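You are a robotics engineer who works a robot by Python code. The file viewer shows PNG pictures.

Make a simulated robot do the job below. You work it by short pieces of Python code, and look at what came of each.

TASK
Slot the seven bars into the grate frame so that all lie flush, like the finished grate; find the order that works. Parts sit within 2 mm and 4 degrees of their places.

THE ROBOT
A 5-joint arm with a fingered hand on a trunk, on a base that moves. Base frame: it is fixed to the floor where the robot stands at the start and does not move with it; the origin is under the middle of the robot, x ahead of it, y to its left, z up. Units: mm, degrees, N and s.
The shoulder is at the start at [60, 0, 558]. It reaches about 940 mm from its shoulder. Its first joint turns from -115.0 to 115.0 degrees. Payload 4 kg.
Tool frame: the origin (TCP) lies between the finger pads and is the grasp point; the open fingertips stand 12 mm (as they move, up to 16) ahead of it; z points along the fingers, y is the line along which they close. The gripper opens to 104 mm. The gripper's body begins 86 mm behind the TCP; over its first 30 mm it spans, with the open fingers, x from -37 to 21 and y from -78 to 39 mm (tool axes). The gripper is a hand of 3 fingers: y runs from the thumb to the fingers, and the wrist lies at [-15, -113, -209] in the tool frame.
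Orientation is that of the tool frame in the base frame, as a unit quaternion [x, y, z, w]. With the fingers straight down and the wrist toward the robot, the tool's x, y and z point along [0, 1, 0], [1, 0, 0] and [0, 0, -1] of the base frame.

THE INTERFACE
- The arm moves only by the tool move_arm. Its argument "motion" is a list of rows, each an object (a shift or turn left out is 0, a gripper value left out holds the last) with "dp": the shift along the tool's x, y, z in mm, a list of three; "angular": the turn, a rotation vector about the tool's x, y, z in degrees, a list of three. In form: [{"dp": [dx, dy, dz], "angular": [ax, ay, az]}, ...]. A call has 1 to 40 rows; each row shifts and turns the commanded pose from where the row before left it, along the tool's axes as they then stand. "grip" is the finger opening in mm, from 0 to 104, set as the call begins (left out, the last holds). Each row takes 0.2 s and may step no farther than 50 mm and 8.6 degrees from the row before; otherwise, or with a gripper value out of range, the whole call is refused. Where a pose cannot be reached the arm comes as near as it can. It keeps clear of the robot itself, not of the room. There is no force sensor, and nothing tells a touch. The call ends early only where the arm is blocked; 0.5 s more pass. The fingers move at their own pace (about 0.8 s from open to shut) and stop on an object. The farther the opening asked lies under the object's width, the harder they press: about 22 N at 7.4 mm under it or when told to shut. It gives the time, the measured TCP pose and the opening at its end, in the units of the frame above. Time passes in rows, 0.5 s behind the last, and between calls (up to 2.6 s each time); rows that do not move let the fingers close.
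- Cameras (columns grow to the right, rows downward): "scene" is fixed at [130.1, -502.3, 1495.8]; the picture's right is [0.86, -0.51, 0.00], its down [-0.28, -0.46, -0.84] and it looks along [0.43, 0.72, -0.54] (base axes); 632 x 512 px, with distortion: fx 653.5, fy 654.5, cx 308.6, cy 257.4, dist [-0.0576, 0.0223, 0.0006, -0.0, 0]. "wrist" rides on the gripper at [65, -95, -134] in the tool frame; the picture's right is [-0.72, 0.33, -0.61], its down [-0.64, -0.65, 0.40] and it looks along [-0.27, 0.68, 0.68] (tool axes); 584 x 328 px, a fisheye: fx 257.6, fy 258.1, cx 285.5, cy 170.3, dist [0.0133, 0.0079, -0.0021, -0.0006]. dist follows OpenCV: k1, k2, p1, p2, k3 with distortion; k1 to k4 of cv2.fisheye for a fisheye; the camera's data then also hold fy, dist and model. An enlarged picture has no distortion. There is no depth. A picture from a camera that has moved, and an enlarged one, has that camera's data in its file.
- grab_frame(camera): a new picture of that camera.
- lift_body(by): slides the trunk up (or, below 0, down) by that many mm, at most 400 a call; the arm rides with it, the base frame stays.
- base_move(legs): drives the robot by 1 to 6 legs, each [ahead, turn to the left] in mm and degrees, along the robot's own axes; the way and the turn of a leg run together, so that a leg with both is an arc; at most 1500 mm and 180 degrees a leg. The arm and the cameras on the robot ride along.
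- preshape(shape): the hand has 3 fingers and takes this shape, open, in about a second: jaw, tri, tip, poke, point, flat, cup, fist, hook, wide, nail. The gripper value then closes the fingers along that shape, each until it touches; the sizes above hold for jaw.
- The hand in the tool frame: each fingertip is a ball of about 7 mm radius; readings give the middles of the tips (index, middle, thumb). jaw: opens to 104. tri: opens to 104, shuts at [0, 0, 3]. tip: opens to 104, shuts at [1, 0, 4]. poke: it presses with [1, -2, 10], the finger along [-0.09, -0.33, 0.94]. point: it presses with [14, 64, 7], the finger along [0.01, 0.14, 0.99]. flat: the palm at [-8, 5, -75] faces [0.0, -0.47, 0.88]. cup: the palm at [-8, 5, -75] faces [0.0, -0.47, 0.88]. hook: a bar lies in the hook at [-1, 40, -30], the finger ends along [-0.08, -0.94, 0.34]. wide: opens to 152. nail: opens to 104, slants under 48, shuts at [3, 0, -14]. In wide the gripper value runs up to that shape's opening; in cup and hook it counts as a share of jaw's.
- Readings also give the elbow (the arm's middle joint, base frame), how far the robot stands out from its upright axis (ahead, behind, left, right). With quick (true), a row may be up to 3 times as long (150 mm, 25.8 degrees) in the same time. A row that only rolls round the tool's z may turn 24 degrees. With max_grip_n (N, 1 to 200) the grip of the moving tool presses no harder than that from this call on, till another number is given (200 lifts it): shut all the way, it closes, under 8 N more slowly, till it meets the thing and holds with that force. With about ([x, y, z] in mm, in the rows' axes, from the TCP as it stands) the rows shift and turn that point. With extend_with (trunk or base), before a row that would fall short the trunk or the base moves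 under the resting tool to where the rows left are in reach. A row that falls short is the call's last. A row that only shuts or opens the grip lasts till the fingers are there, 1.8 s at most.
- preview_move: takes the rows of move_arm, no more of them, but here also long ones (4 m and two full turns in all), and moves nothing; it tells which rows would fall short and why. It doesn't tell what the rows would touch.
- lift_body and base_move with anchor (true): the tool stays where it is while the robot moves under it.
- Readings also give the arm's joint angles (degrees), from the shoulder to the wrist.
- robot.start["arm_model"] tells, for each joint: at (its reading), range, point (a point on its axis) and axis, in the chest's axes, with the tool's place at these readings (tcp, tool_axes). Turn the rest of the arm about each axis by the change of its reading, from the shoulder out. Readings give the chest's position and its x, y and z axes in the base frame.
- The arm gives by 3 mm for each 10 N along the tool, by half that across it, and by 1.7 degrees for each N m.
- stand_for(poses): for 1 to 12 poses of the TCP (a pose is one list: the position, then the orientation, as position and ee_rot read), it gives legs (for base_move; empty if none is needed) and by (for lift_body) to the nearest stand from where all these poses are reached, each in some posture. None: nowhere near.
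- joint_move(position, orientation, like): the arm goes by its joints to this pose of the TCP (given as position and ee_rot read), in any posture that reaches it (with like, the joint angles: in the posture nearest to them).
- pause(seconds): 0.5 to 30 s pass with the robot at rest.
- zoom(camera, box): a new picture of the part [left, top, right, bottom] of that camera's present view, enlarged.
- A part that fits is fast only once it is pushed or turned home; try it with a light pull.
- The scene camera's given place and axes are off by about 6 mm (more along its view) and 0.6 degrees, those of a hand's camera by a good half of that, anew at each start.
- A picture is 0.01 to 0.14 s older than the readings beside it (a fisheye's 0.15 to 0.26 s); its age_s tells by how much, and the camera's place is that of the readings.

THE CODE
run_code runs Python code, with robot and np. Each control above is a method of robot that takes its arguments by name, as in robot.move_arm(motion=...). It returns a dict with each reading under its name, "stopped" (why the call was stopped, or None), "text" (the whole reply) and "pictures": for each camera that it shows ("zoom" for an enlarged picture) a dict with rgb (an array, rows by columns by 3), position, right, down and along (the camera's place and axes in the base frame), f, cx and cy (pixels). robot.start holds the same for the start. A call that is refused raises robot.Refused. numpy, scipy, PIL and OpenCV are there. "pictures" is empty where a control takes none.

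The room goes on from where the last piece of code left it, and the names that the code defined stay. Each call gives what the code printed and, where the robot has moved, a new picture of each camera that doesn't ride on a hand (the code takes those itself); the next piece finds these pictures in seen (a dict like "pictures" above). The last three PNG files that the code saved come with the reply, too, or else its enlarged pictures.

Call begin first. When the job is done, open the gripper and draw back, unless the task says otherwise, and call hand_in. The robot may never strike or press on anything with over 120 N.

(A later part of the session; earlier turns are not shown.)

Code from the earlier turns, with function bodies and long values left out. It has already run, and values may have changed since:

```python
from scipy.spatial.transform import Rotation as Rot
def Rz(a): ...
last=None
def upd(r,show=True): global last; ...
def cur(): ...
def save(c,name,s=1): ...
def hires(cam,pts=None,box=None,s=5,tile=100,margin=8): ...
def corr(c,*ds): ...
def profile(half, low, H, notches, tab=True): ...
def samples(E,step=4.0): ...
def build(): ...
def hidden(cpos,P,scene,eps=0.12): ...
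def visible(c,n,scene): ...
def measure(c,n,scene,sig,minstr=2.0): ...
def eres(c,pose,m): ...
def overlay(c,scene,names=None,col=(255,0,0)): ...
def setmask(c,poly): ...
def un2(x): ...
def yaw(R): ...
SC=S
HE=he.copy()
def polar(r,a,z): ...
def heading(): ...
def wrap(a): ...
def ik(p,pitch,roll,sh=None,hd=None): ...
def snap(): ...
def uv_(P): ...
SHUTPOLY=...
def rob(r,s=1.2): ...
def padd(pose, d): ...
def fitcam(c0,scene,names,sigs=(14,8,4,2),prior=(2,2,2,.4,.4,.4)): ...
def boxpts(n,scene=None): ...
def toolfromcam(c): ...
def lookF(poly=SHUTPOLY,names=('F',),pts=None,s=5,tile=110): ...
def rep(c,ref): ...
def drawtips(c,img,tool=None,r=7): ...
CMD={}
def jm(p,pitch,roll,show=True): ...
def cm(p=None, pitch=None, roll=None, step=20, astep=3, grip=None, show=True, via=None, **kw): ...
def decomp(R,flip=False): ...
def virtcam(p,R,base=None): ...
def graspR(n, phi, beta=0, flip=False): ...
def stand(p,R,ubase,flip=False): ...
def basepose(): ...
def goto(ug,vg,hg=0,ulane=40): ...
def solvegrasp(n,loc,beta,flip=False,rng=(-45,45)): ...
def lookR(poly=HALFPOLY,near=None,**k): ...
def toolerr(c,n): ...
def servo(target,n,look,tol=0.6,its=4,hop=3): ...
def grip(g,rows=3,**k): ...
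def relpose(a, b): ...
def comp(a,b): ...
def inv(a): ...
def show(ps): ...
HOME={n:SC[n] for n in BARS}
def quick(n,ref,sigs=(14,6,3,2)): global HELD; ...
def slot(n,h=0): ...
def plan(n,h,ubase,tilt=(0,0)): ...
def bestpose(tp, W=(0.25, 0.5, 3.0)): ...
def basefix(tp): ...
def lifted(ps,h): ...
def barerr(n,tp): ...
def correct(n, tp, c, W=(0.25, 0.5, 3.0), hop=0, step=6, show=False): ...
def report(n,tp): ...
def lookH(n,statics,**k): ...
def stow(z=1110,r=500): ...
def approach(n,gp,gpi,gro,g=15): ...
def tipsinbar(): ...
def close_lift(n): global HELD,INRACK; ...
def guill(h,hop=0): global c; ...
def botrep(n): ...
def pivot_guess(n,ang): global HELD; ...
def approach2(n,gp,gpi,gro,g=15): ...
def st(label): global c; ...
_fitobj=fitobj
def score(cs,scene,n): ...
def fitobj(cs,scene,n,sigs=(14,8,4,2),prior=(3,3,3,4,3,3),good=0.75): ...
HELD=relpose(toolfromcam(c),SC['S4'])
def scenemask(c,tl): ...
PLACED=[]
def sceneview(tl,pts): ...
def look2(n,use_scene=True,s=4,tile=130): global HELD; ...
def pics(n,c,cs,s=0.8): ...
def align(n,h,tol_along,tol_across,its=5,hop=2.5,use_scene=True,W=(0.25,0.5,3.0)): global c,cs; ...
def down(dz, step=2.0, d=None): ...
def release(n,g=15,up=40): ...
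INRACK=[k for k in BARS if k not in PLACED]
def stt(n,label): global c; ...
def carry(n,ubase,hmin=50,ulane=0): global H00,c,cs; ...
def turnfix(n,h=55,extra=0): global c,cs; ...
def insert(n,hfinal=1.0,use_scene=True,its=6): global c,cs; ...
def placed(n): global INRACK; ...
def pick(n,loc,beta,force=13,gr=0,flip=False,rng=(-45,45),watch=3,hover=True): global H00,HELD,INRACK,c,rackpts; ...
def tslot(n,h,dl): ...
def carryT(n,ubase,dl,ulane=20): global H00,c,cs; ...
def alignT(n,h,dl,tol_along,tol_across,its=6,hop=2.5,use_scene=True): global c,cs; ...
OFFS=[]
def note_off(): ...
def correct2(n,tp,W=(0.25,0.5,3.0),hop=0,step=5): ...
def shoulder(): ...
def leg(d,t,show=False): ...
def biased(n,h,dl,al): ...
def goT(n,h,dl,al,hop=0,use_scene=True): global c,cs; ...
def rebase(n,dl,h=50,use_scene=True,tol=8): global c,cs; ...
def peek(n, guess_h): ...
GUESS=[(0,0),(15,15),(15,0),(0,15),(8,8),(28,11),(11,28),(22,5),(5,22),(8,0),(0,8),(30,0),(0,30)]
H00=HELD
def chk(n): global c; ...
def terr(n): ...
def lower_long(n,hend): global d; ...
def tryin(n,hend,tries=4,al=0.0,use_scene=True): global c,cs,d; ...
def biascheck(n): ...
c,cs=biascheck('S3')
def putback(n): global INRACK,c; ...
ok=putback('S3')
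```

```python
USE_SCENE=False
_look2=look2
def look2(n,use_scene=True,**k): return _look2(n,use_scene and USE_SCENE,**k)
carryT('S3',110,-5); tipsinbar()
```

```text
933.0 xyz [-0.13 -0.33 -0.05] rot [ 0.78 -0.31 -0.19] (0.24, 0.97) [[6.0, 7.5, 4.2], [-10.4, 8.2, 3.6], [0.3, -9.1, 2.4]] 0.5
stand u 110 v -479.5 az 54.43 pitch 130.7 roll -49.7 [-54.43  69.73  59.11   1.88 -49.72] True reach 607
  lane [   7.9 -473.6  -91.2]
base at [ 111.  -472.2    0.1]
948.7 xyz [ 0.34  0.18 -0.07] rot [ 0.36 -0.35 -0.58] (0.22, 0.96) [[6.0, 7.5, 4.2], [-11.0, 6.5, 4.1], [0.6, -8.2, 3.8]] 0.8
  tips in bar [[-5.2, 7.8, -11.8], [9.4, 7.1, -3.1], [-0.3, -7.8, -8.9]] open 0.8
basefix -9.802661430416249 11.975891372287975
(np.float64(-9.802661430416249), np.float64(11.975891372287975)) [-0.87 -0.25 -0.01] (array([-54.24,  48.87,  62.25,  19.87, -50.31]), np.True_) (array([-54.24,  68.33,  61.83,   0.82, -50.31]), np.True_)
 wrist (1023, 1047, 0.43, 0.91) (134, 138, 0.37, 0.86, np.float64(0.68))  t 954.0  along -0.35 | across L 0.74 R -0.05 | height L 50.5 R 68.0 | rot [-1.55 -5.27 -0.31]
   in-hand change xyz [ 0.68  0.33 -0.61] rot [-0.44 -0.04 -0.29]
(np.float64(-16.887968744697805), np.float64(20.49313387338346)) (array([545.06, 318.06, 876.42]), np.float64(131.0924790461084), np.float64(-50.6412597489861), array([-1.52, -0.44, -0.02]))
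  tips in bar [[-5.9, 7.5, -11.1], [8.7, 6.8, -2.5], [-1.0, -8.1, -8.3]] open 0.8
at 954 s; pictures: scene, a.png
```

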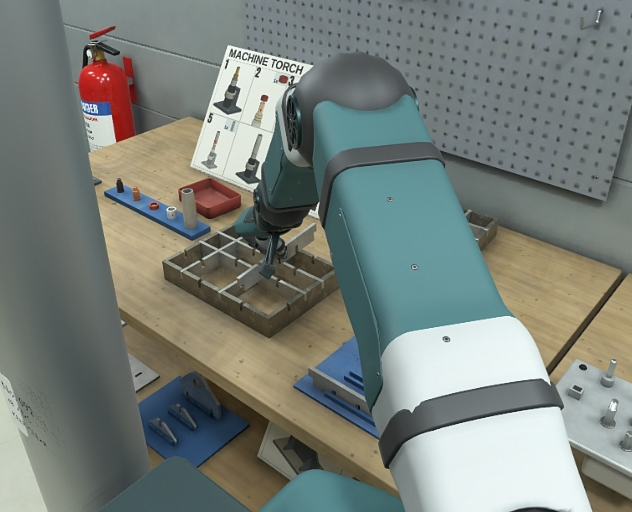

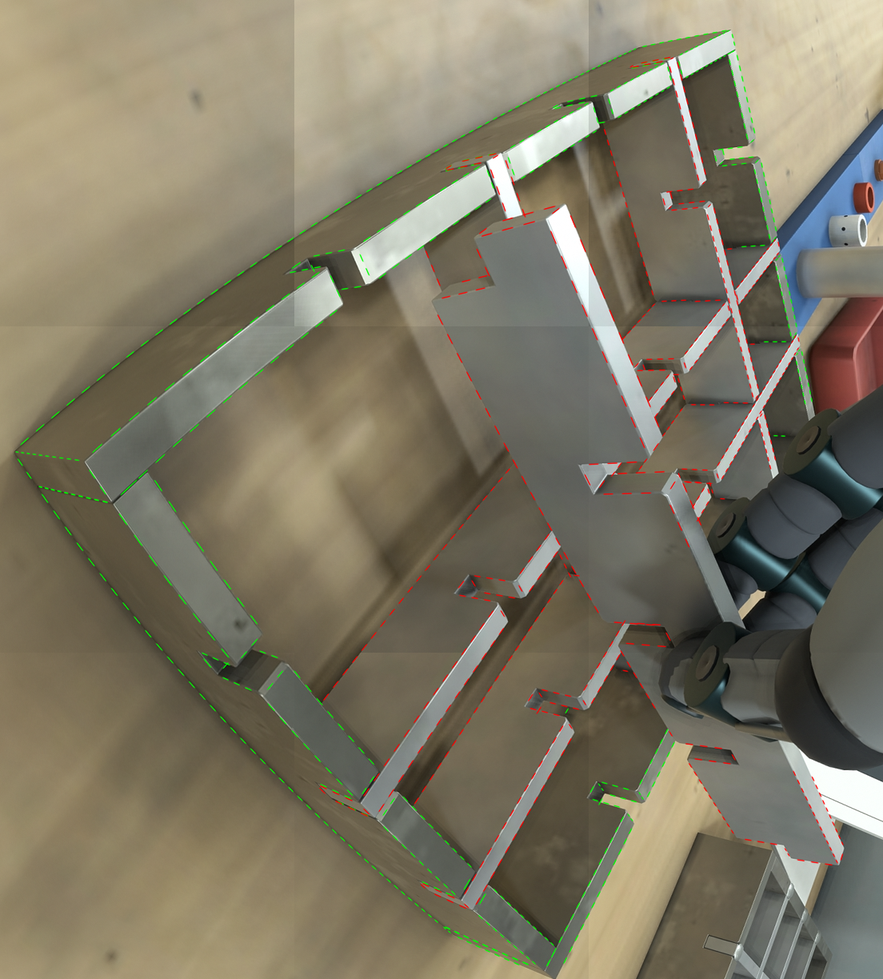

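```python
USE_SCENE=True
c,cs=look2('S3'); OFFS.clear(); note_off(); terr('S3')
d=goT('S3',48,-5,0.4)
pics('S3',c,cs)
```

```text
wrist (1021, 1048, 0.44, 0.9) (133, 138, 0.4, 0.86, np.float64(0.68))  t 954.5  along -0.30 | across L 0.87 R -0.08 | height L 50.6 R 68.1 | rot [-1.56 -5.29 -0.36]
 both  (664, 681, 0.42, 0.95) (162, 169, 0.46, 0.87)  t 954.5  along -0.30 | across L 0.88 R -0.08 | height L 50.6 R 68.1 | rot [-1.52 -5.29 -0.36]
   in-hand change xyz [ 0.03  0.03 -0.05] rot [ 0.01 -0.01 -0.04]
   T: along(mouth) 0.83 | across [ 0.86  0.42 -0.06] | height [50.97 58.9  67.77] | tilt [-1.52 -5.29 -0.36] | tips [[-6.6, 8.0, 47.5], [7.2, 7.5, 57.5], [-2.0, -7.6, 51.2]]
 wrist (978, 1007, 0.45, 0.9) (132, 138, 0.35, 0.88, np.float64(0.69))  t 955.9  along -1.41 | across L 0.51 R -0.35 | height L 40.9 R 58.3 | rot [-1.4  -5.26 -0.33]
 both  (632, 648, 0.42, 0.94) (160, 169, 0.45, 0.89)  t 955.9  along -1.42 | across L 0.46 R -0.33 | height L 40.9 R 58.3 | rot [-1.4  -5.23 -0.3 ]
   in-hand change xyz [-0.1  -0.12  0.07] rot [0.11 0.06 0.04]
   T: along(mouth) -0.30 | across [ 0.44  0.09 -0.31] | height [41.3  49.13 57.9 ] | tilt [-1.4  -5.23 -0.3 ] | tips [[-7.6, 7.7, 37.7], [6.2, 7.3, 47.7], [-2.9, -7.8, 41.4]]
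at 956 s; pictures: scene, a.png, b.png
```

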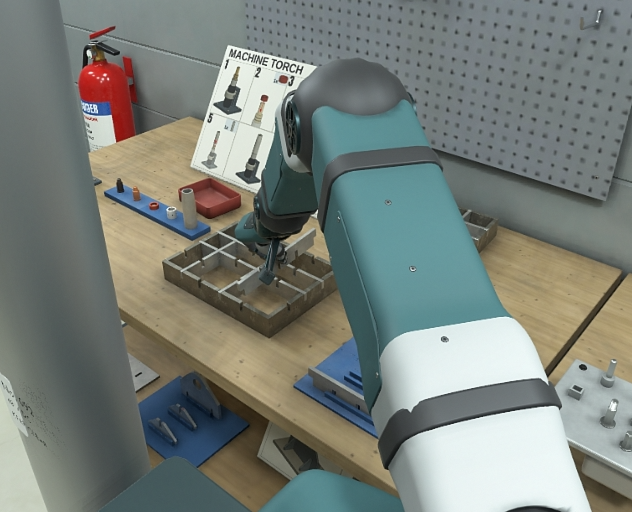

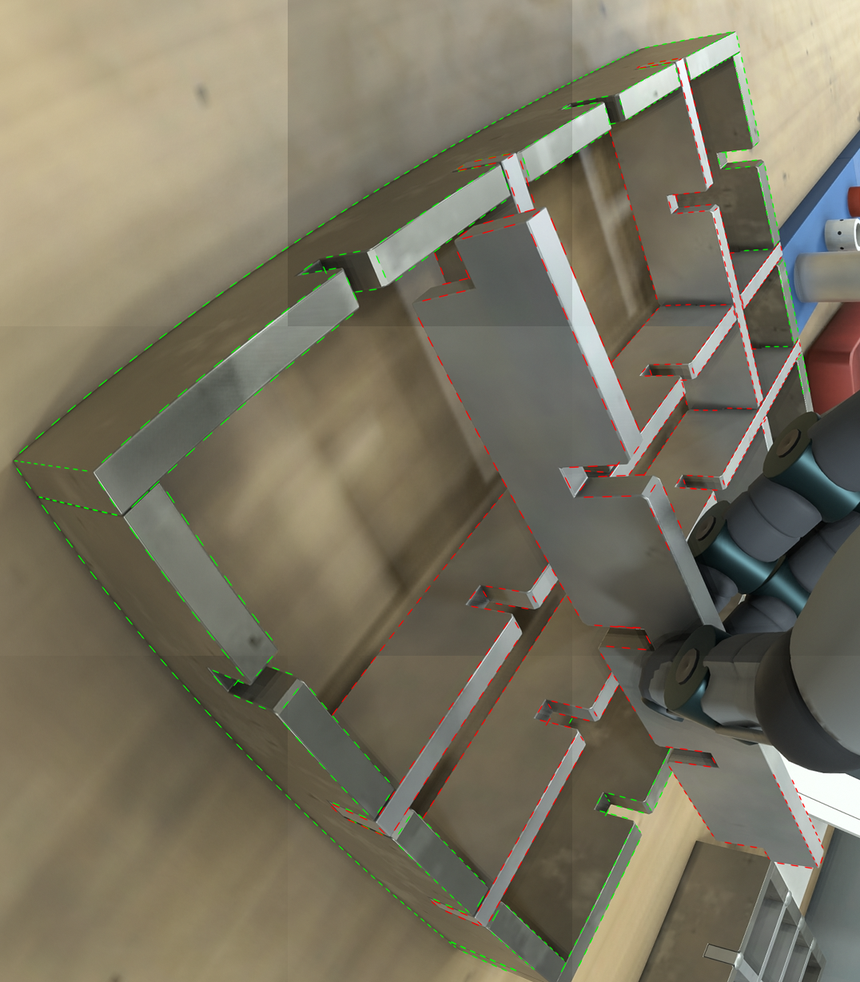

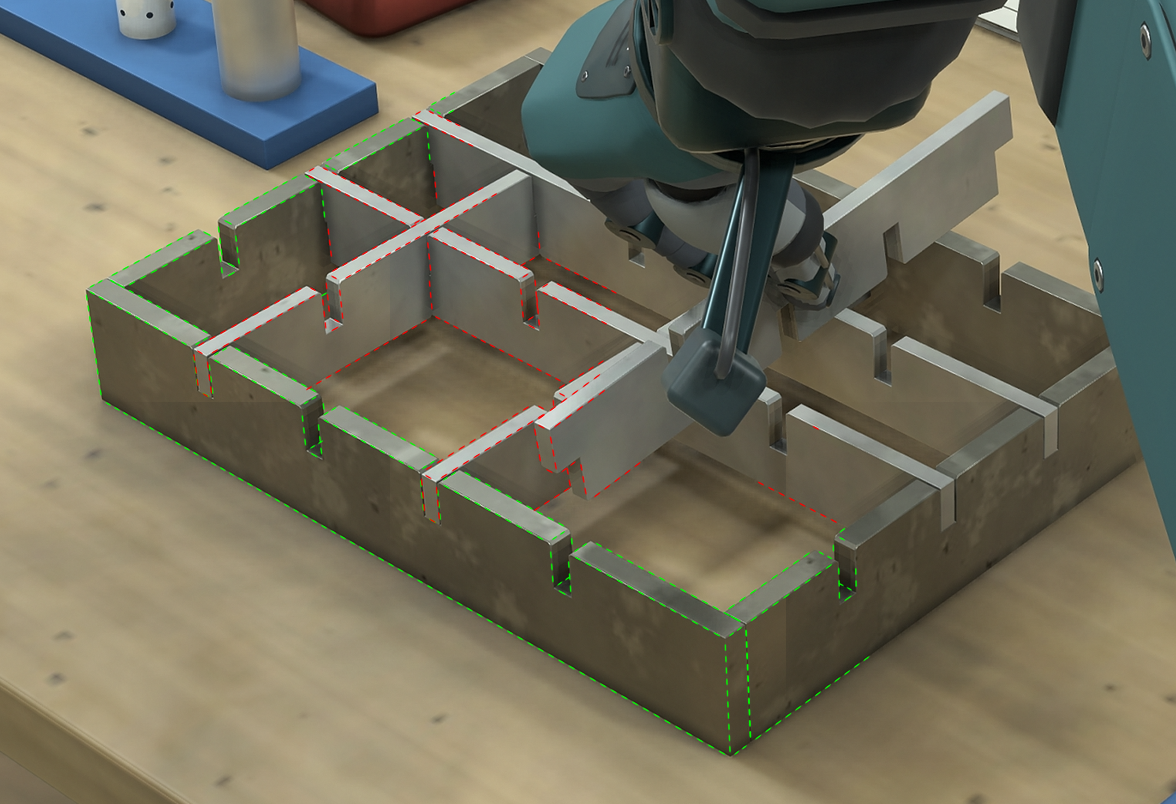

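```python
def lowerT(n,dl,hend):
    global d
    sg=-np.sign(dl); lowi=2 if dl>0 else 0
    d=goT(n,36,dl,0.6*sg)
    d=goT(n,27,dl,0.5*sg)
    for it in range(5):
        if np.abs(d[:3,1]).max()<0.85: break
        d=goT(n,27,dl,0.5*sg,hop=2.5)
    else: return False
    for it in range(5):
        d=goT(n,hend,dl,0.0 if it else 0.2*sg,hop=1.6 if it else 0)
        if d[lowi,2]>14.2: OFFS.pop(); return False
        if abs(d[3,0])<0.5 and abs(d[1,1])<0.55 and abs(d[2-lowi,1])<1.0: return True
    return False
ok=lowerT('S3',-5,19.3); print(ok); pics('S3',c,cs)
```

```text
wrist (937, 968, 0.47, 0.88) (133, 138, 0.32, 0.88, np.float64(0.68))  t 957.4  along -0.07 | across L -0.23 R 0.10 | height L 27.7 R 46.2 | rot [-1.45 -5.61  0.03]
 both  (637, 652, 0.44, 0.94) (163, 168, 0.34, 0.9)  t 957.4  along -0.09 | across L -0.30 R 0.12 | height L 27.7 R 46.2 | rot [-1.43 -5.59  0.06]
   in-hand change xyz [ 0.04  0.01 -0.07] rot [0.06 0.1  0.04]
   T: along(mouth) 1.10 | across [-0.29 -0.1   0.11] | height [28.11 36.48 45.84] | tilt [-1.43 -5.59  0.06] | tips [[-6.3, 7.5, 25.1], [7.4, 7.2, 35.2], [-1.7, -8.0, 28.8]]
 wrist (859, 898, 0.44, 0.9) (137, 137, 0.38, 0.9, np.float64(0.7))  t 958.8  along -0.91 | across L 0.10 R 0.00 | height L 19.7 R 36.3 | rot [-1.48 -5.01 -0.1 ]
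 both  (594, 607, 0.44, 0.93) (164, 165, 0.42, 0.92)  t 958.8  along -0.92 | across L 0.04 R 0.01 | height L 19.8 R 36.3 | rot [-1.47 -4.99 -0.07]
   in-hand change xyz [0.11 0.03 0.01] rot [-0.03  0.57 -0.1 ]
   T: along(mouth) 0.14 | across [0.04 0.03 0.01] | height [20.14 27.62 35.98] | tilt [-1.47 -4.99 -0.07] | tips [[-7.1, 7.6, 16.2], [6.6, 7.2, 26.2], [-2.4, -7.9, 19.9]]
 wrist (812, 852, 0.42, 0.91) (115, 119, 0.33, 0.94, np.float64(0.71))  t 959.9  along -1.55 | across L 0.31 R -0.07 | height L 10.9 R 28.9 | rot [-0.1  -5.41 -0.12]
 both  (573, 588, 0.43, 0.94) (134, 140, 0.36, 0.94)  t 959.9  along -1.67 | across L -0.01 R -0.05 | height L 11.2 R 28.8 | rot [-0.02 -5.33 -0.01]
   in-hand change xyz [-0.1  -0.35  0.09] rot [ 1.06 -0.03 -0.04]
   T: along(mouth) -0.54 | across [-0.01 -0.03 -0.05] | height [11.55 19.53 28.46] | tilt [-0.02 -5.33 -0.01] | tips [[-7.8, 7.6, 8.1], [5.9, 7.2, 18.2], [-3.4, -9.0, 12.7]]
 wrist (818, 856, 0.45, 0.9) (122, 122, 0.31, 0.89, np.float64(0.7))  t 961.0  along -0.97 | across L 0.50 R 0.02 | height L 10.7 R 29.0 | rot [-0.89 -5.54 -0.19]
 both  (579, 593, 0.43, 0.94) (141, 143, 0.43, 0.92)  t 961.0  along -1.06 | across L 0.23 R 0.05 | height L 10.9 R 29.0 | rot [-0.83 -5.47 -0.09]
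   in-hand change xyz [ 0.05  0.14 -0.07] rot [-0.8  -0.15 -0.03]
   T: along(mouth) 0.10 | across [0.23 0.15 0.06] | height [11.27 19.46 28.62] | tilt [-0.83 -5.47 -0.09] | tips [[-7.3, 7.8, 8.1], [6.4, 7.4, 18.2], [-2.9, -8.8, 12.7]]
True
at 961 s; pictures: scene, a.png, b.png
```

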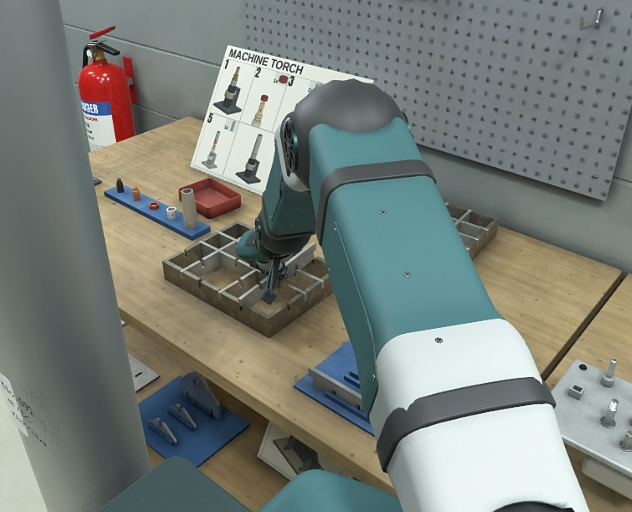

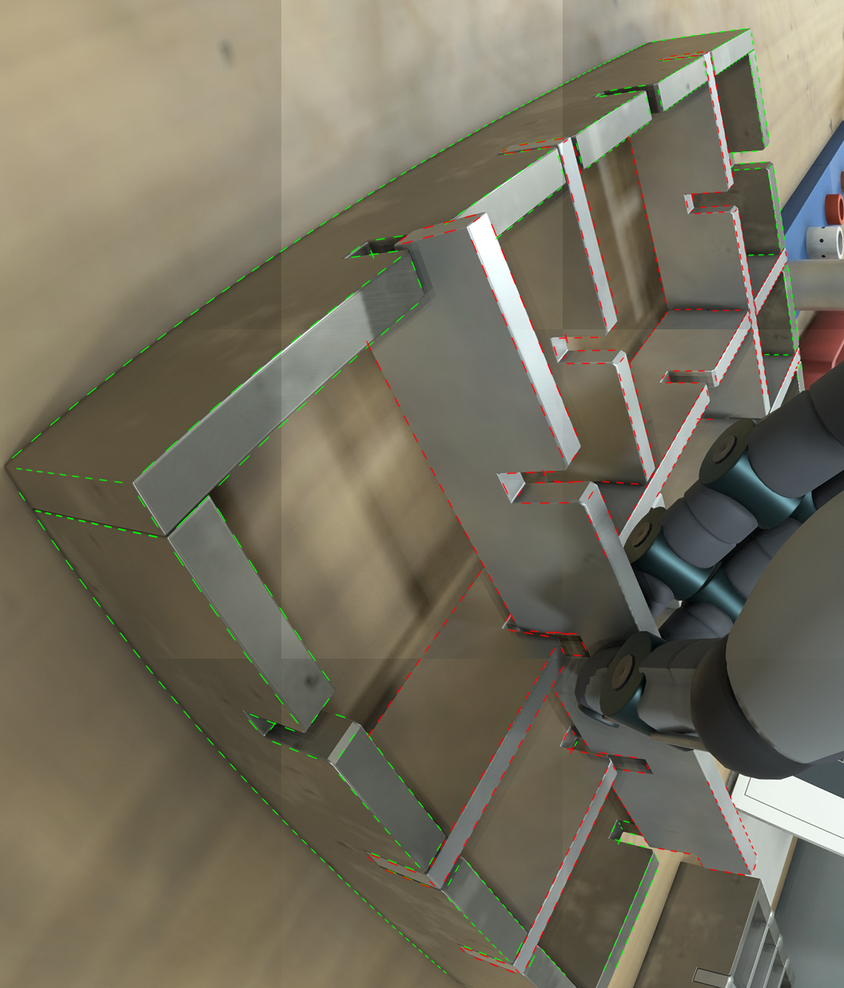

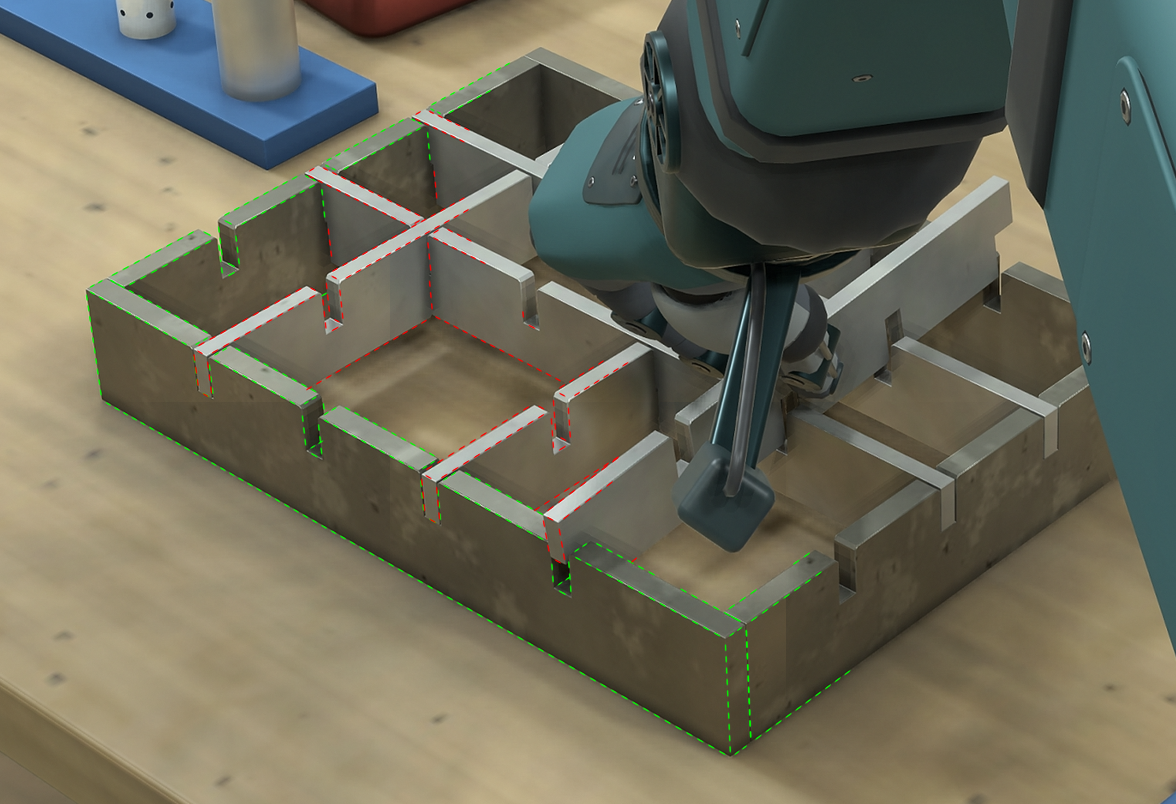

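```python
upd(robot.move_arm(motion=[{'dp':[0,0,0]}]*8,max_grip_n=1.2)); print(last['fingertips'])
c,cs=peek('S3',GUESS); pics('S3',c,cs)
```

```text
t 962.7 pos [546.4, 316.8, 874.9] grip 1.4 q [-54.2, 62.1, 74.0, -5.2, -51.0] base [258.9, -413.7, 19.1] chest [258.9, -410.4, 1159.7] stop None
[[6.0, 7.6, 3.2], [-11.0, 5.8, 3.1], [0.2, -6.4, 1.5]]
 peek 0.75 (107, 114, 0.39, 0.92)  t 963.2  along -0.10 | across L 0.52 R 0.42 | height L -0.4 R -0.2 | rot [ 0.56 -0.06 -0.03]
at 963 s; pictures: scene, a.png, b.png
```

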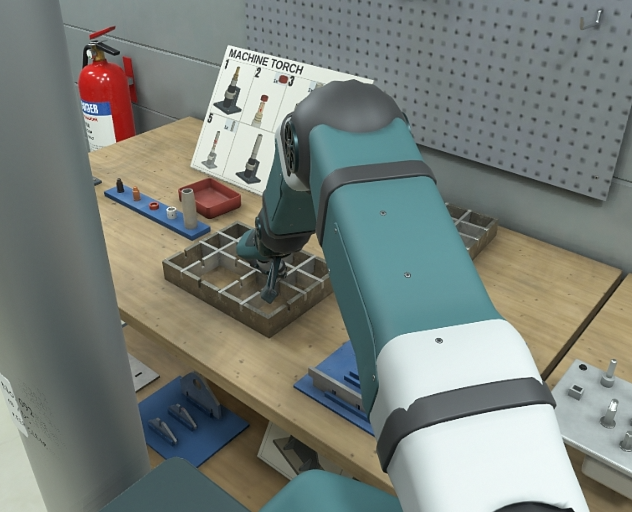

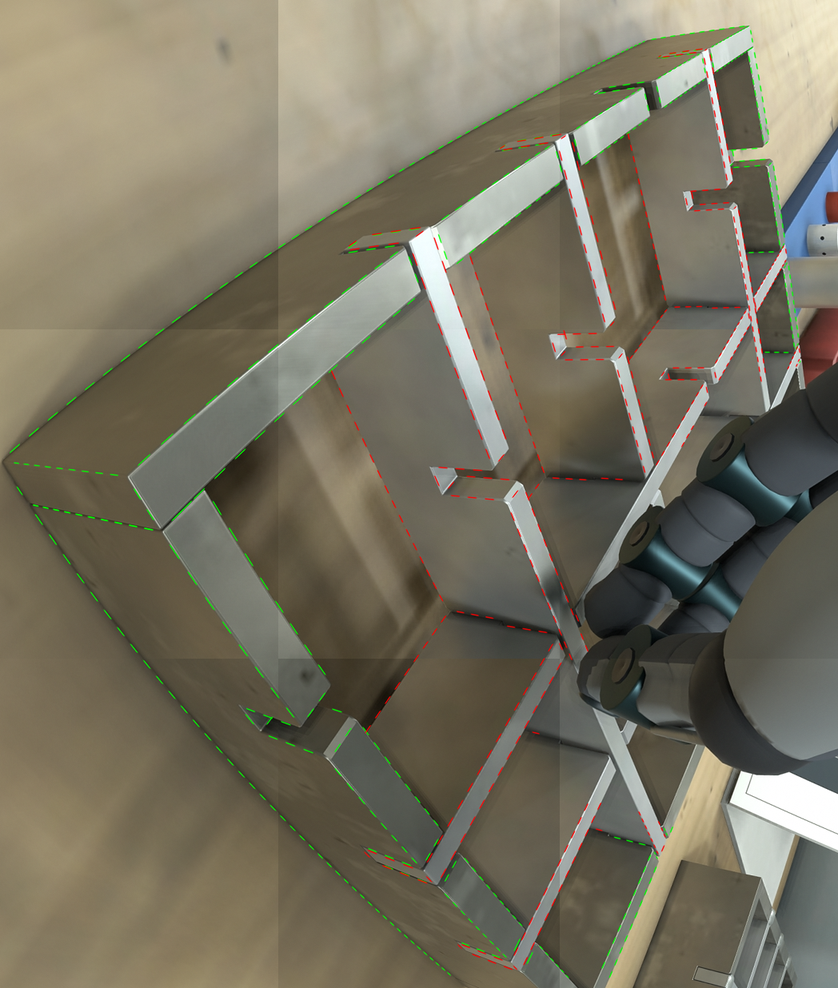

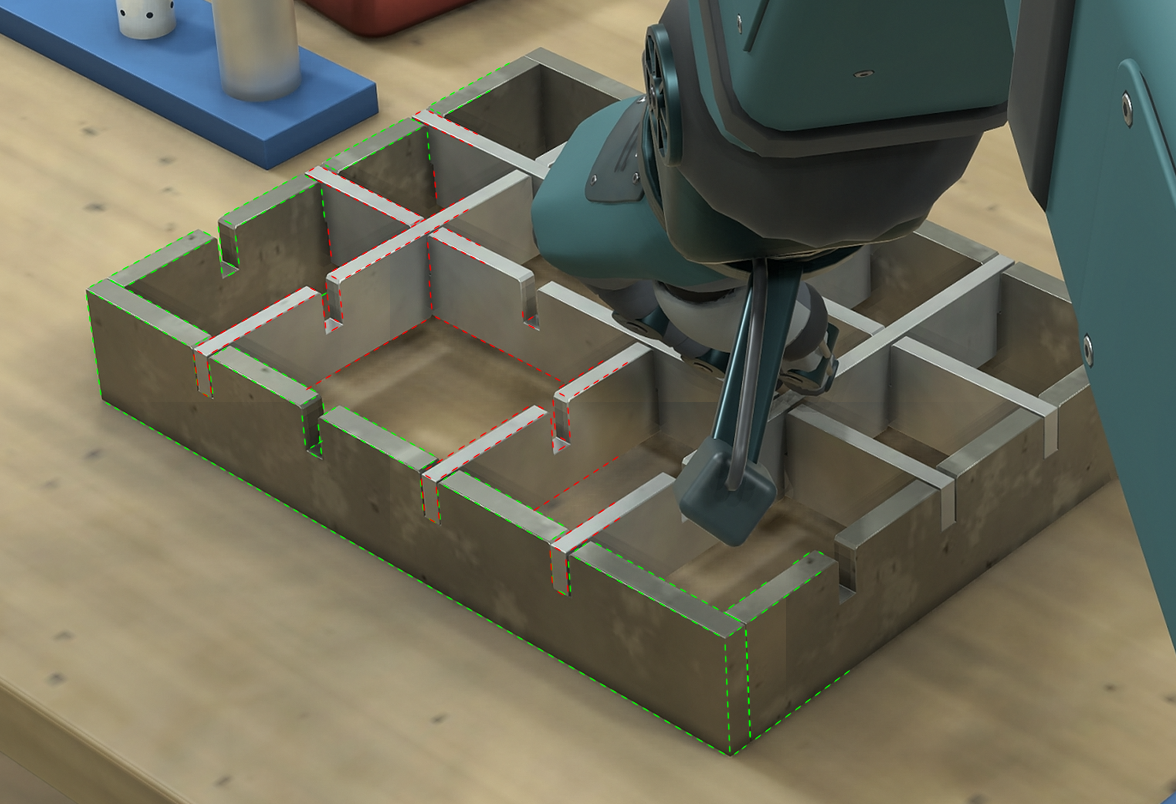

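```python
cm(CMD['p']+[0,0,40],step=8,show=False); grip(15,3); placed('S3')
cm([CMD['p'][0],CMD['p'][1],1090],step=20,show=False)
cm(polar(480,heading()+15,1100),143,0,step=25,astep=4,show=False)
R=graspR('L1',-4,3); p=SC['L1'][0]+SC['L1'][1]@[-0.3,0.5,-3.6]; v=stand(p,R,10)[0]; print(v)
goto(10,v,0,ulane=-30)
pick('L1',[-0.5,0.5,-3.4],3,force=10.5,gr=0,watch=2)
plan('L1',0,-30)
```

```text
t 966.0 pos [545.9, 317.3, 916.2] grip 13.4 q [-54.2, 57.4, 75.7, -2.2, -51.0] base [259.0, -413.7, 19.1] chest [258.9, -410.4, 1159.7] stop None
  tips [[6.3, 14.8, 3.8], [-10.2, 14.6, 3.7], [0.0, -15.8, 3.5]]
-112.50386738183876
  lane [ -27.7 -111.6   89.1]
base at [  10.6 -110.    -0.6]
phi -4.1 az -4.8 pitch 139.8 roll -6.4 (array([ 4.22, 55.49, 90.81, -6.52, -6.4 ]), np.True_) [array([-6.4, 10.2, -7.3]), array([11. , 10.7, -6.7]), array([ -1. , -10.9,  -6.8])]
  bar vs model xyz [ 0.01 -0.    0.  ] rot [0.04 0.   0.  ] (161, 162, 0.32, 0.9, np.float64(0.7))
phi -4.1 az -4.7 pitch 139.8 roll -6.3 (array([ 4.13, 55.43, 90.64, -6.25, -6.29]), np.True_) [array([-6.4, 10.2, -7.3]), array([11. , 10.7, -6.7]), array([ -1. , -10.9,  -6.8])]
  hover err (array([-0.18,  0.17, -0.45]), array([-0.13, -0.  ,  0.04])) (156, 157, 0.35, 0.91)
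  err in bar axes [-0.1   0.34  1.08] (148, 150, 0.28, 0.89)
  err in bar axes [ 0.42 -0.49 -0.09] (147, 148, 0.29, 0.89)
t 998.3 pos [684.4, 76.4, 852.8] grip 2.1 q [4.2, 49.3, 103.1, -12.5, -6.4] base [48.1, -102.2, 18.4] chest [45.2, -102.4, 1158.4] stop None
  tips [[5.6, 8.2, 3.8], [-11.4, 8.5, 4.3], [0.1, -8.5, 3.0]]
t 999.4 pos [684.4, 76.5, 852.7] grip 1.6 q [4.1, 49.3, 103.1, -12.6, -6.3] base [48.1, -102.2, 18.4] chest [45.2, -102.4, 1158.4] stop None
Traceback (most recent call last):
  File "code39", line 4, in lookH
    upd(robot.pause(seconds=0.5),False); return _lookH(n,statics,**k)
                                                ~~~~~~^^^^^^^^^^^^^^^
  File "code30", line 10, in lookH
    c=fitcam(c,SC,statics); SC[n]=comp(toolfromcam(c),HELD)
  File "code20", line 14, in fitcam
    d=least_squares(f,d,max_nfev=15,x_scale=[1,1,1,.3,.3,.3]).x
      ~~~~~~~~~~~~~^^^^^^^^^^^^^^^^^^^^^^^^^^^^^^^^^^^^^^^^^^
  File "code20", line 13, in f
    return np.r_[rob(np.concatenate([eres(c,scene[n],m)*m['w'] for n,m in ms.items()]),max(1.2,sig/2.5)),d/prior]
                     ~~~~~~~~~~~~~~^^^^^^^^^^^^^^^^^^^^^^^^^^^^^^^^^^^^^^^^^^^^^^^^^^^
ValueError: need at least one array to concatenate
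at 1000 s; pictures: scene, 3043_zoom.png, 3044_zoom.png, 3045_zoom.png
```

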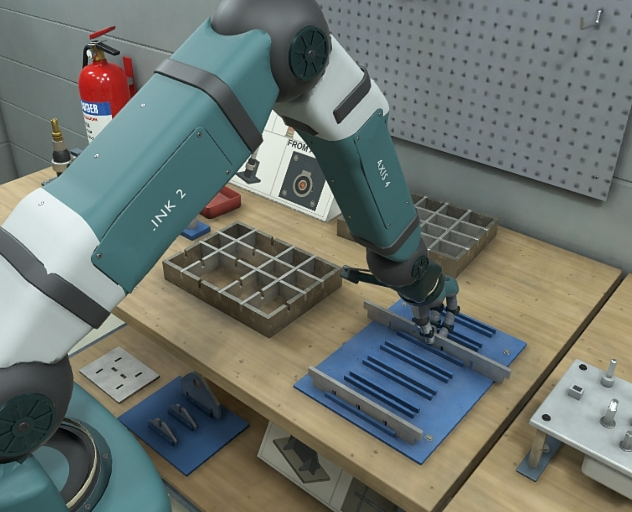

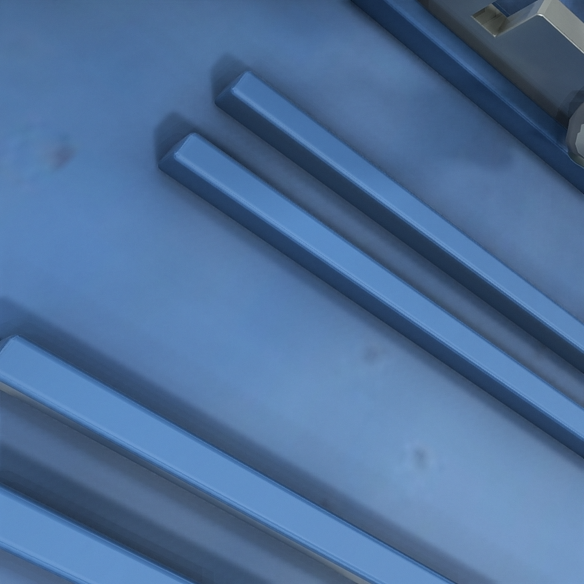

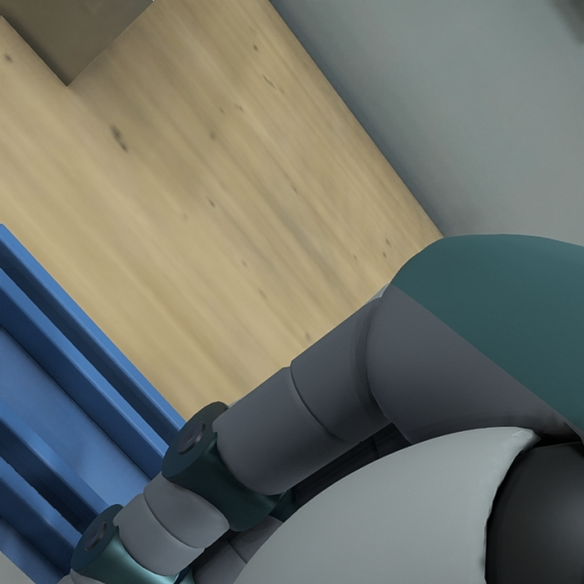

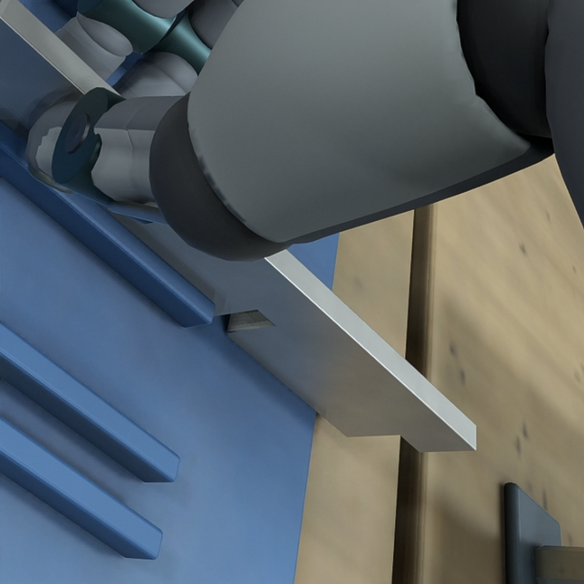

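```python
print(PLACED,INRACK,CMD['p'],last['position'],last['grip_width'])
_fitcam=fitcam
def fitcam(c0,scene,names,**k):
    if sum(len(visible(c0,n,scene)) for n in names)<25:
        c=dict(c0); c['fit']=None; c['d']=np.zeros(6); return c
    return _fitcam(c0,scene,names,**k)
def liftout(n,watch=2):
    global c,H00
    stt(n,'closed')
    cm(CMD['p']+[0,0,5.5],step=2,show=False); upd(robot.pause(seconds=1.5),False); stt(n,'up5')
    if relpose(HOME[n],SC[n])[0][2]<2: print('did not come up'); return
    cm(CMD['p']+[0,0,9],step=3,show=False); stt(n,'up14')
    H00=HELD
    for i in range(watch):
        upd(robot.pause(seconds=6),False); c=quick(n,H00,sigs=(20,10,5,2))
        if np.linalg.norm(Rot.from_matrix(H00[1].T@HELD[1]).as_rotvec(degrees=True))>2.5: break
    stt(n,'end')
    save(drawtips(c,overlay(c,SC,[n]+INRACK)),'a.png')
liftout('L1'); plan('L1',0,-30)
```

```text
['S4', 'L3', 'S2', 'L2', 'S3'] ['S1'] [684.46  76.17 852.64] [684.3, 76.5, 852.7] 1.6
  in-hand change xyz [ 0.13 -0.18  0.54] rot [0.68 0.02 0.  ] (155, 155, 0.3, 0.93, np.float64(0.79)) None
closed xyz [ 0.19 -0.66 -0.21] rot [0.66 0.04 0.07]
  tips in bar [[-5.6, 8.5, -7.9], [11.1, 8.8, -6.3], [0.1, -8.0, -7.5]] open 1.6
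  in-hand change xyz [-0.01 -0.29 -0.52] rot [ 0.44 -0.62  0.46] (155, 156, 0.22, 0.95, np.float64(0.84)) None
up5 xyz [ 0.24 -0.55  3.08] rot [ 1.11 -0.53  0.54]
  tips in bar [[-5.6, 8.8, -7.4], [9.7, 8.2, -6.2], [1.0, -8.1, -7.3]] open 0.5
  in-hand change xyz [-0.13  0.12 -0.03] rot [ 0.1  -0.94  0.55] (175, 177, 0.18, 0.98, np.float64(0.85)) None
up14 xyz [-0.58 -1.03 14.3 ] rot [ 1.2  -1.51  1.12]
  tips in bar [[-6.1, 8.9, -7.8], [9.8, 7.9, -6.3], [0.9, -7.9, -7.4]] open 0.9
1010.7 xyz [-0.08  0.27 -0.24] rot [-0.44  0.69 -0.42] (0.15, 0.97) [[6.3, 8.4, 4.3], [-11.2, 8.2, 3.8], [-1.0, -8.3, 3.7]] 0.7
1016.7 xyz [-0.04  0.3  -0.3 ] rot [-0.45  0.75 -0.36] (0.14, 0.98) [[6.3, 8.4, 4.3], [-11.2, 8.2, 3.8], [-1.0, -8.3, 3.7]] 0.7
  in-hand change xyz [-0.06 -0.08  0.13] rot [0.04 0.01 0.01] (176, 178, 0.16, 0.97, np.float64(0.86)) None
end xyz [-0.66 -0.76 14.15] rot [ 0.78 -0.75  0.77]
  tips in bar [[-6.0, 8.7, -7.7], [11.4, 8.3, -6.2], [1.1, -8.1, -7.3]] open 0.7
stand u -30 v 218.0 az -4.02 pitch 140.7 roll -5.3 [  4.02  49.8  102.65 -11.71  -5.3 ] True reach 436
at 1017 s; pictures: scene, a.png
```

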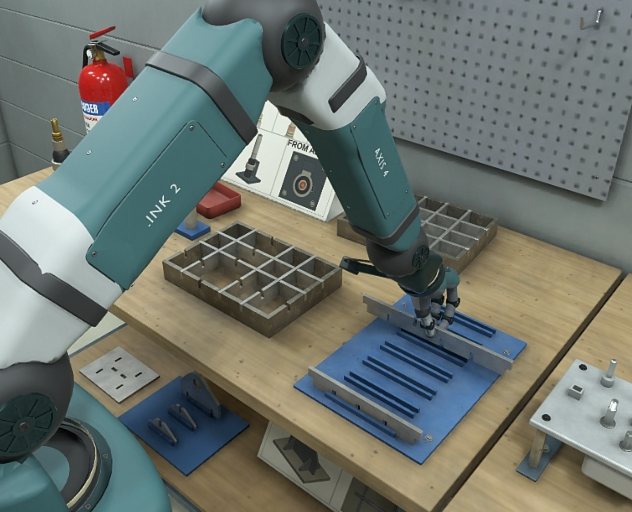

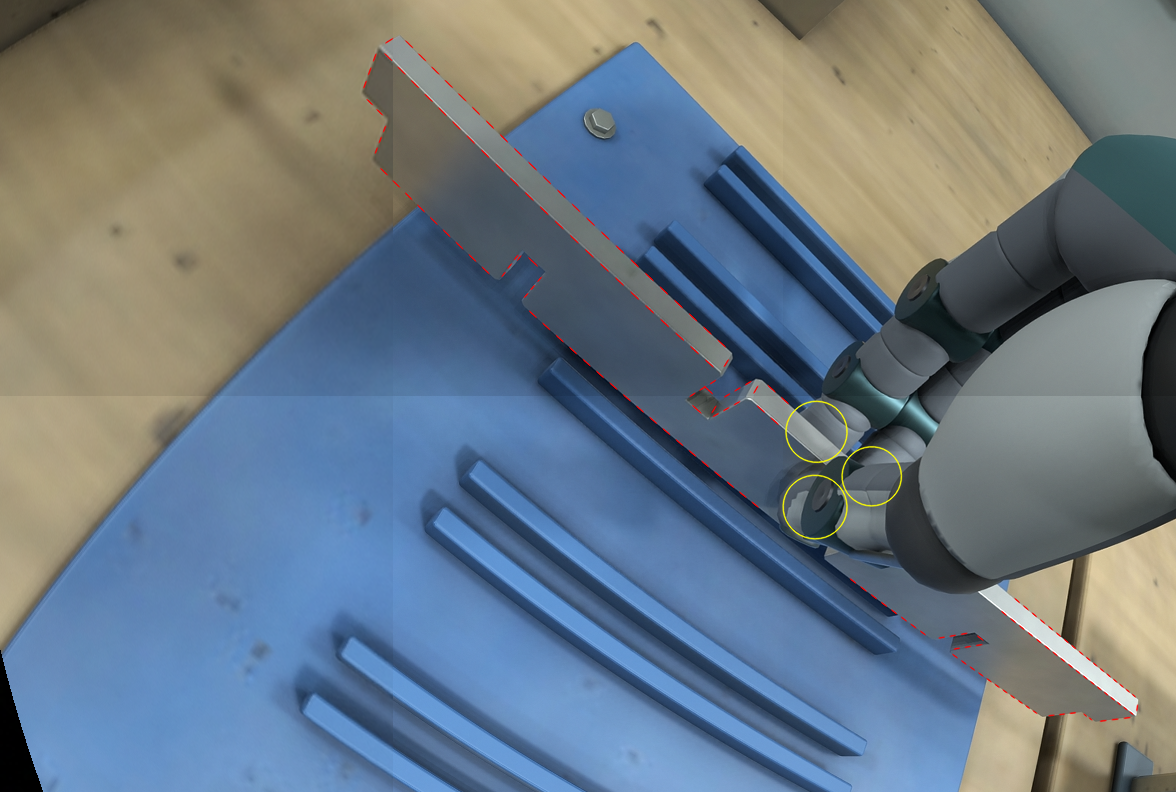

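```python
carry('L1',-30,hmin=40,ulane=-70); tipsinbar()
```

```text
1022.1 xyz [ 0.09 -0.02 -0.35] rot [-0.02  0.06  0.06] (0.27, 0.96) [[6.3, 8.4, 4.3], [-11.2, 8.2, 3.8], [0.3, -8.2, 2.4]] 0.7
stand u -30 v 219.5 az -4.16 pitch 140.7 roll -5.4 [  4.16  49.8  102.65 -11.74  -5.4 ] True reach 436
  lane [-77.7 211.   91.1]
base at [-31.3 212.6   0.2]
1035.9 xyz [ 0.13  0.54 -0.64] rot [ 0.22 -0.4   0.06] (0.27, 0.95) [[6.1, 6.4, 4.2], [-11.2, 8.2, 3.8], [-0.2, -7.5, 3.3]] 0.2
  tips in bar [[-6.0, 6.1, -7.0], [11.3, 7.7, -5.6], [0.1, -7.8, -6.2]] open 0.2
(np.float64(2.4741853391917137), np.float64(37.32488863380941)) [0.05 0.18 0.  ]
 wrist (857, 877, 0.56, 0.83) (176, 177, 0.29, 0.98, np.float64(0.8))  t 1039.5  along -0.69 | across L -1.10 R 0.94 | height L 60.2 R 60.6 | rot [-0.18 -0.09  0.45]
 both  (1073, 1107, 0.38, 0.92) (326, 327, 0.4, 0.95)  t 1039.5  along -0.77 | across L -1.40 R 0.56 | height L 60.6 R 61.3 | rot [ 0.03 -0.16  0.43]
   in-hand change xyz [-0.01 -0.33  0.55] rot [-0.19 -0.18  0.3 ]
(np.float64(2.9837611910481203), np.float64(44.247289695202774)) (array([481.91, 368.51, 877.68]), np.float64(140.76681212100053), np.float64(-4.038606056867521), array([0.06, 0.22, 0.  ]))
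  tips in bar [[-6.0, 6.5, -7.5], [11.3, 8.0, -6.2], [0.1, -7.5, -6.8]] open 0.6
at 1040 s; pictures: scene, a.png, b.png
```

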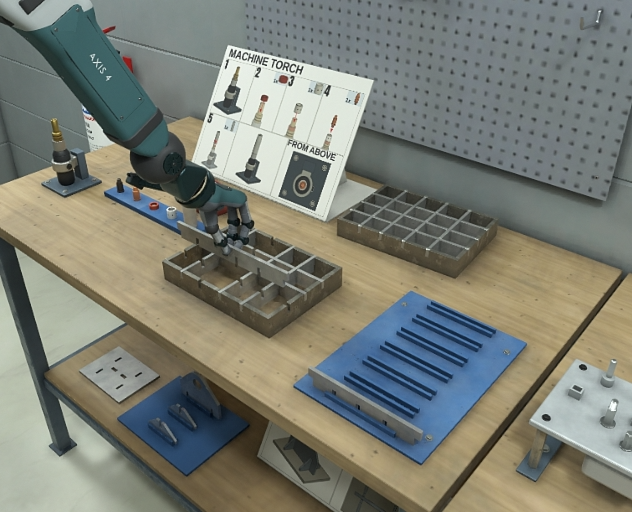

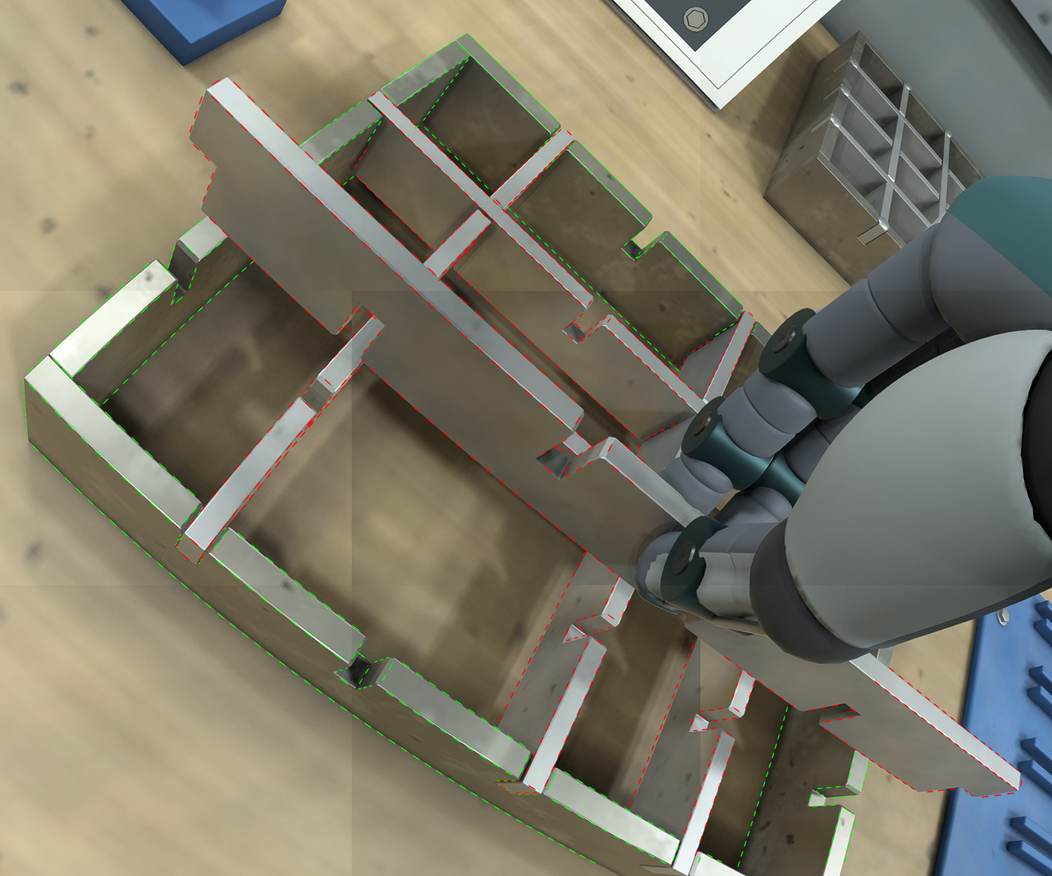

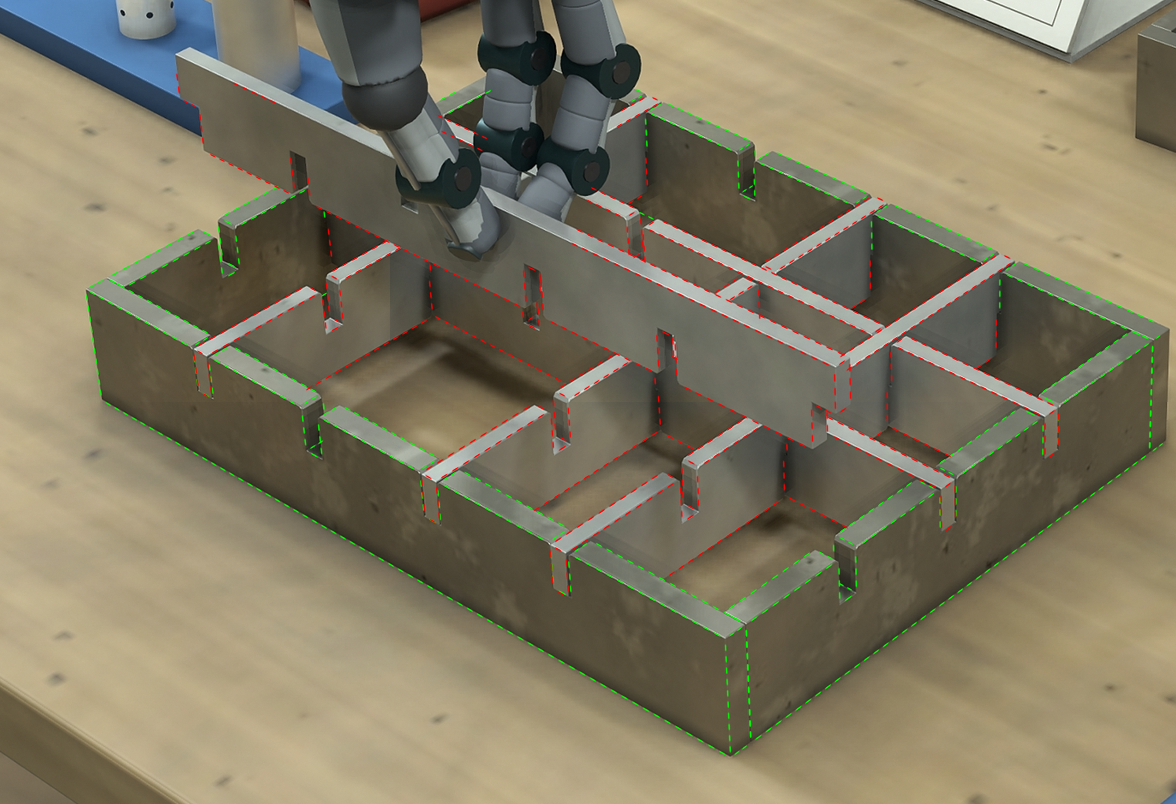

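```python
n='L1'; OFFS.clear(); note_off()
d=goT(n,45,0,0); d=goT(n,35,0,0)
for it in range(4):
    if abs(d[3,0])<0.6 and np.abs(d[:3,1]).max()<1.2: break
    d=goT(n,35,0,0,hop=2.5)
ok=False
if abs(d[3,0])<0.9 and np.abs(d[:3,1]).max()<1.5:
    lev=abs(np.radians(bestpose(slot(n,18))[3][1]))*126
    d=goT(n,18.5+lev,0,0)
    ok=tryin(n,12.2,tries=2)
print(ok); pics(n,c,cs)
```

```text
wrist (834, 847, 0.57, 0.82) (168, 177, 0.28, 0.95, np.float64(0.75))  t 1041.1  along 0.23 | across L 0.58 R 0.55 | height L 45.1 R 43.8 | rot [-0.56  0.28 -0.  ]
 both  (1036, 1063, 0.4, 0.93) (313, 324, 0.38, 0.92)  t 1041.1  along 0.17 | across L 0.37 R 0.23 | height L 45.4 R 44.5 | rot [-0.31  0.2  -0.03]
   in-hand change xyz [ 0.03  0.12 -0.11] rot [-0.02 -0.01  0.07]
   T: along(mouth) 0.13 | across [0.36 0.3  0.24] | height [45.4  44.96 44.52] | tilt [-0.31  0.2  -0.03] | tips [[-5.8, 6.8, 37.6], [11.5, 8.2, 38.8], [0.2, -7.3, 38.3]]
 wrist (848, 862, 0.54, 0.82) (170, 178, 0.36, 0.96, np.float64(0.74))  t 1042.5  along -0.49 | across L 0.28 R 0.27 | height L 34.6 R 33.7 | rot [-0.17  0.19 -0.  ]
 both  (1038, 1059, 0.38, 0.94) (293, 321, 0.48, 0.96)  t 1042.5  along -0.48 | across L 0.08 R 0.14 | height L 34.9 R 34.2 | rot [0.03 0.16 0.01]
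   in-hand change xyz [ 0.04  0.11 -0.19] rot [-0.07 -0.02  0.02]
   T: along(mouth) -0.52 | across [0.08 0.11 0.14] | height [34.88 34.52 34.17] | tilt [0.03 0.16 0.01] | tips [[-6.5, 6.4, 27.4], [10.8, 7.9, 28.6], [-0.5, -7.6, 28.0]]
 wrist (831, 845, 0.51, 0.81) (165, 172, 0.29, 0.96, np.float64(0.78))  t 1044.1  along 0.33 | across L 0.49 R 0.27 | height L 18.6 R 18.4 | rot [-0.22  0.03 -0.05]
 both  (1025, 1043, 0.37, 0.93) (283, 297, 0.3, 0.94)  t 1044.1  along 0.21 | across L 0.29 R 0.11 | height L 18.9 R 18.7 | rot [-0.08  0.04 -0.04]
   in-hand change xyz [-0.1   0.06 -0.17] rot [-0.08 -0.08 -0.01]
   T: along(mouth) 0.20 | across [0.29 0.2  0.12] | height [18.88 18.79 18.69] | tilt [-0.08  0.04 -0.04] | tips [[-5.7, 6.5, 11.8], [11.6, 8.0, 13.1], [0.3, -7.5, 12.5]]
   T: along(mouth) 0.20 | across [0.29 0.2  0.12] | height [18.88 18.79 18.69] | tilt [-0.08  0.04 -0.04] | tips [[-5.7, 6.5, 11.8], [11.6, 8.0, 13.1], [0.3, -7.5, 12.5]]
 wrist (854, 867, 0.56, 0.83) (161, 164, 0.25, 0.99, np.float64(0.83))  t 1045.6  along 0.21 | across L 0.49 R 0.09 | height L 9.6 R 15.1 | rot [-0.49 -1.23 -0.09]
 both  (1005, 1023, 0.37, 0.94) (270, 274, 0.29, 0.97)  t 1045.6  along 0.15 | across L 0.38 R -0.05 | height L 9.7 R 15.4 | rot [-0.4  -1.26 -0.1 ]
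   in-hand change xyz [-0.17  0.01 -0.05] rot [-0.28 -1.27 -0.06]
   T: along(mouth) 0.42 | across [ 0.37  0.17 -0.04] | height [ 9.8  12.57 15.33] | tilt [-0.4  -1.26 -0.1 ] | tips [[-5.9, 6.5, 5.6], [11.3, 8.0, 6.9], [0.1, -7.5, 6.3]]
True
at 1046 s; pictures: scene, a.png, b.png
```

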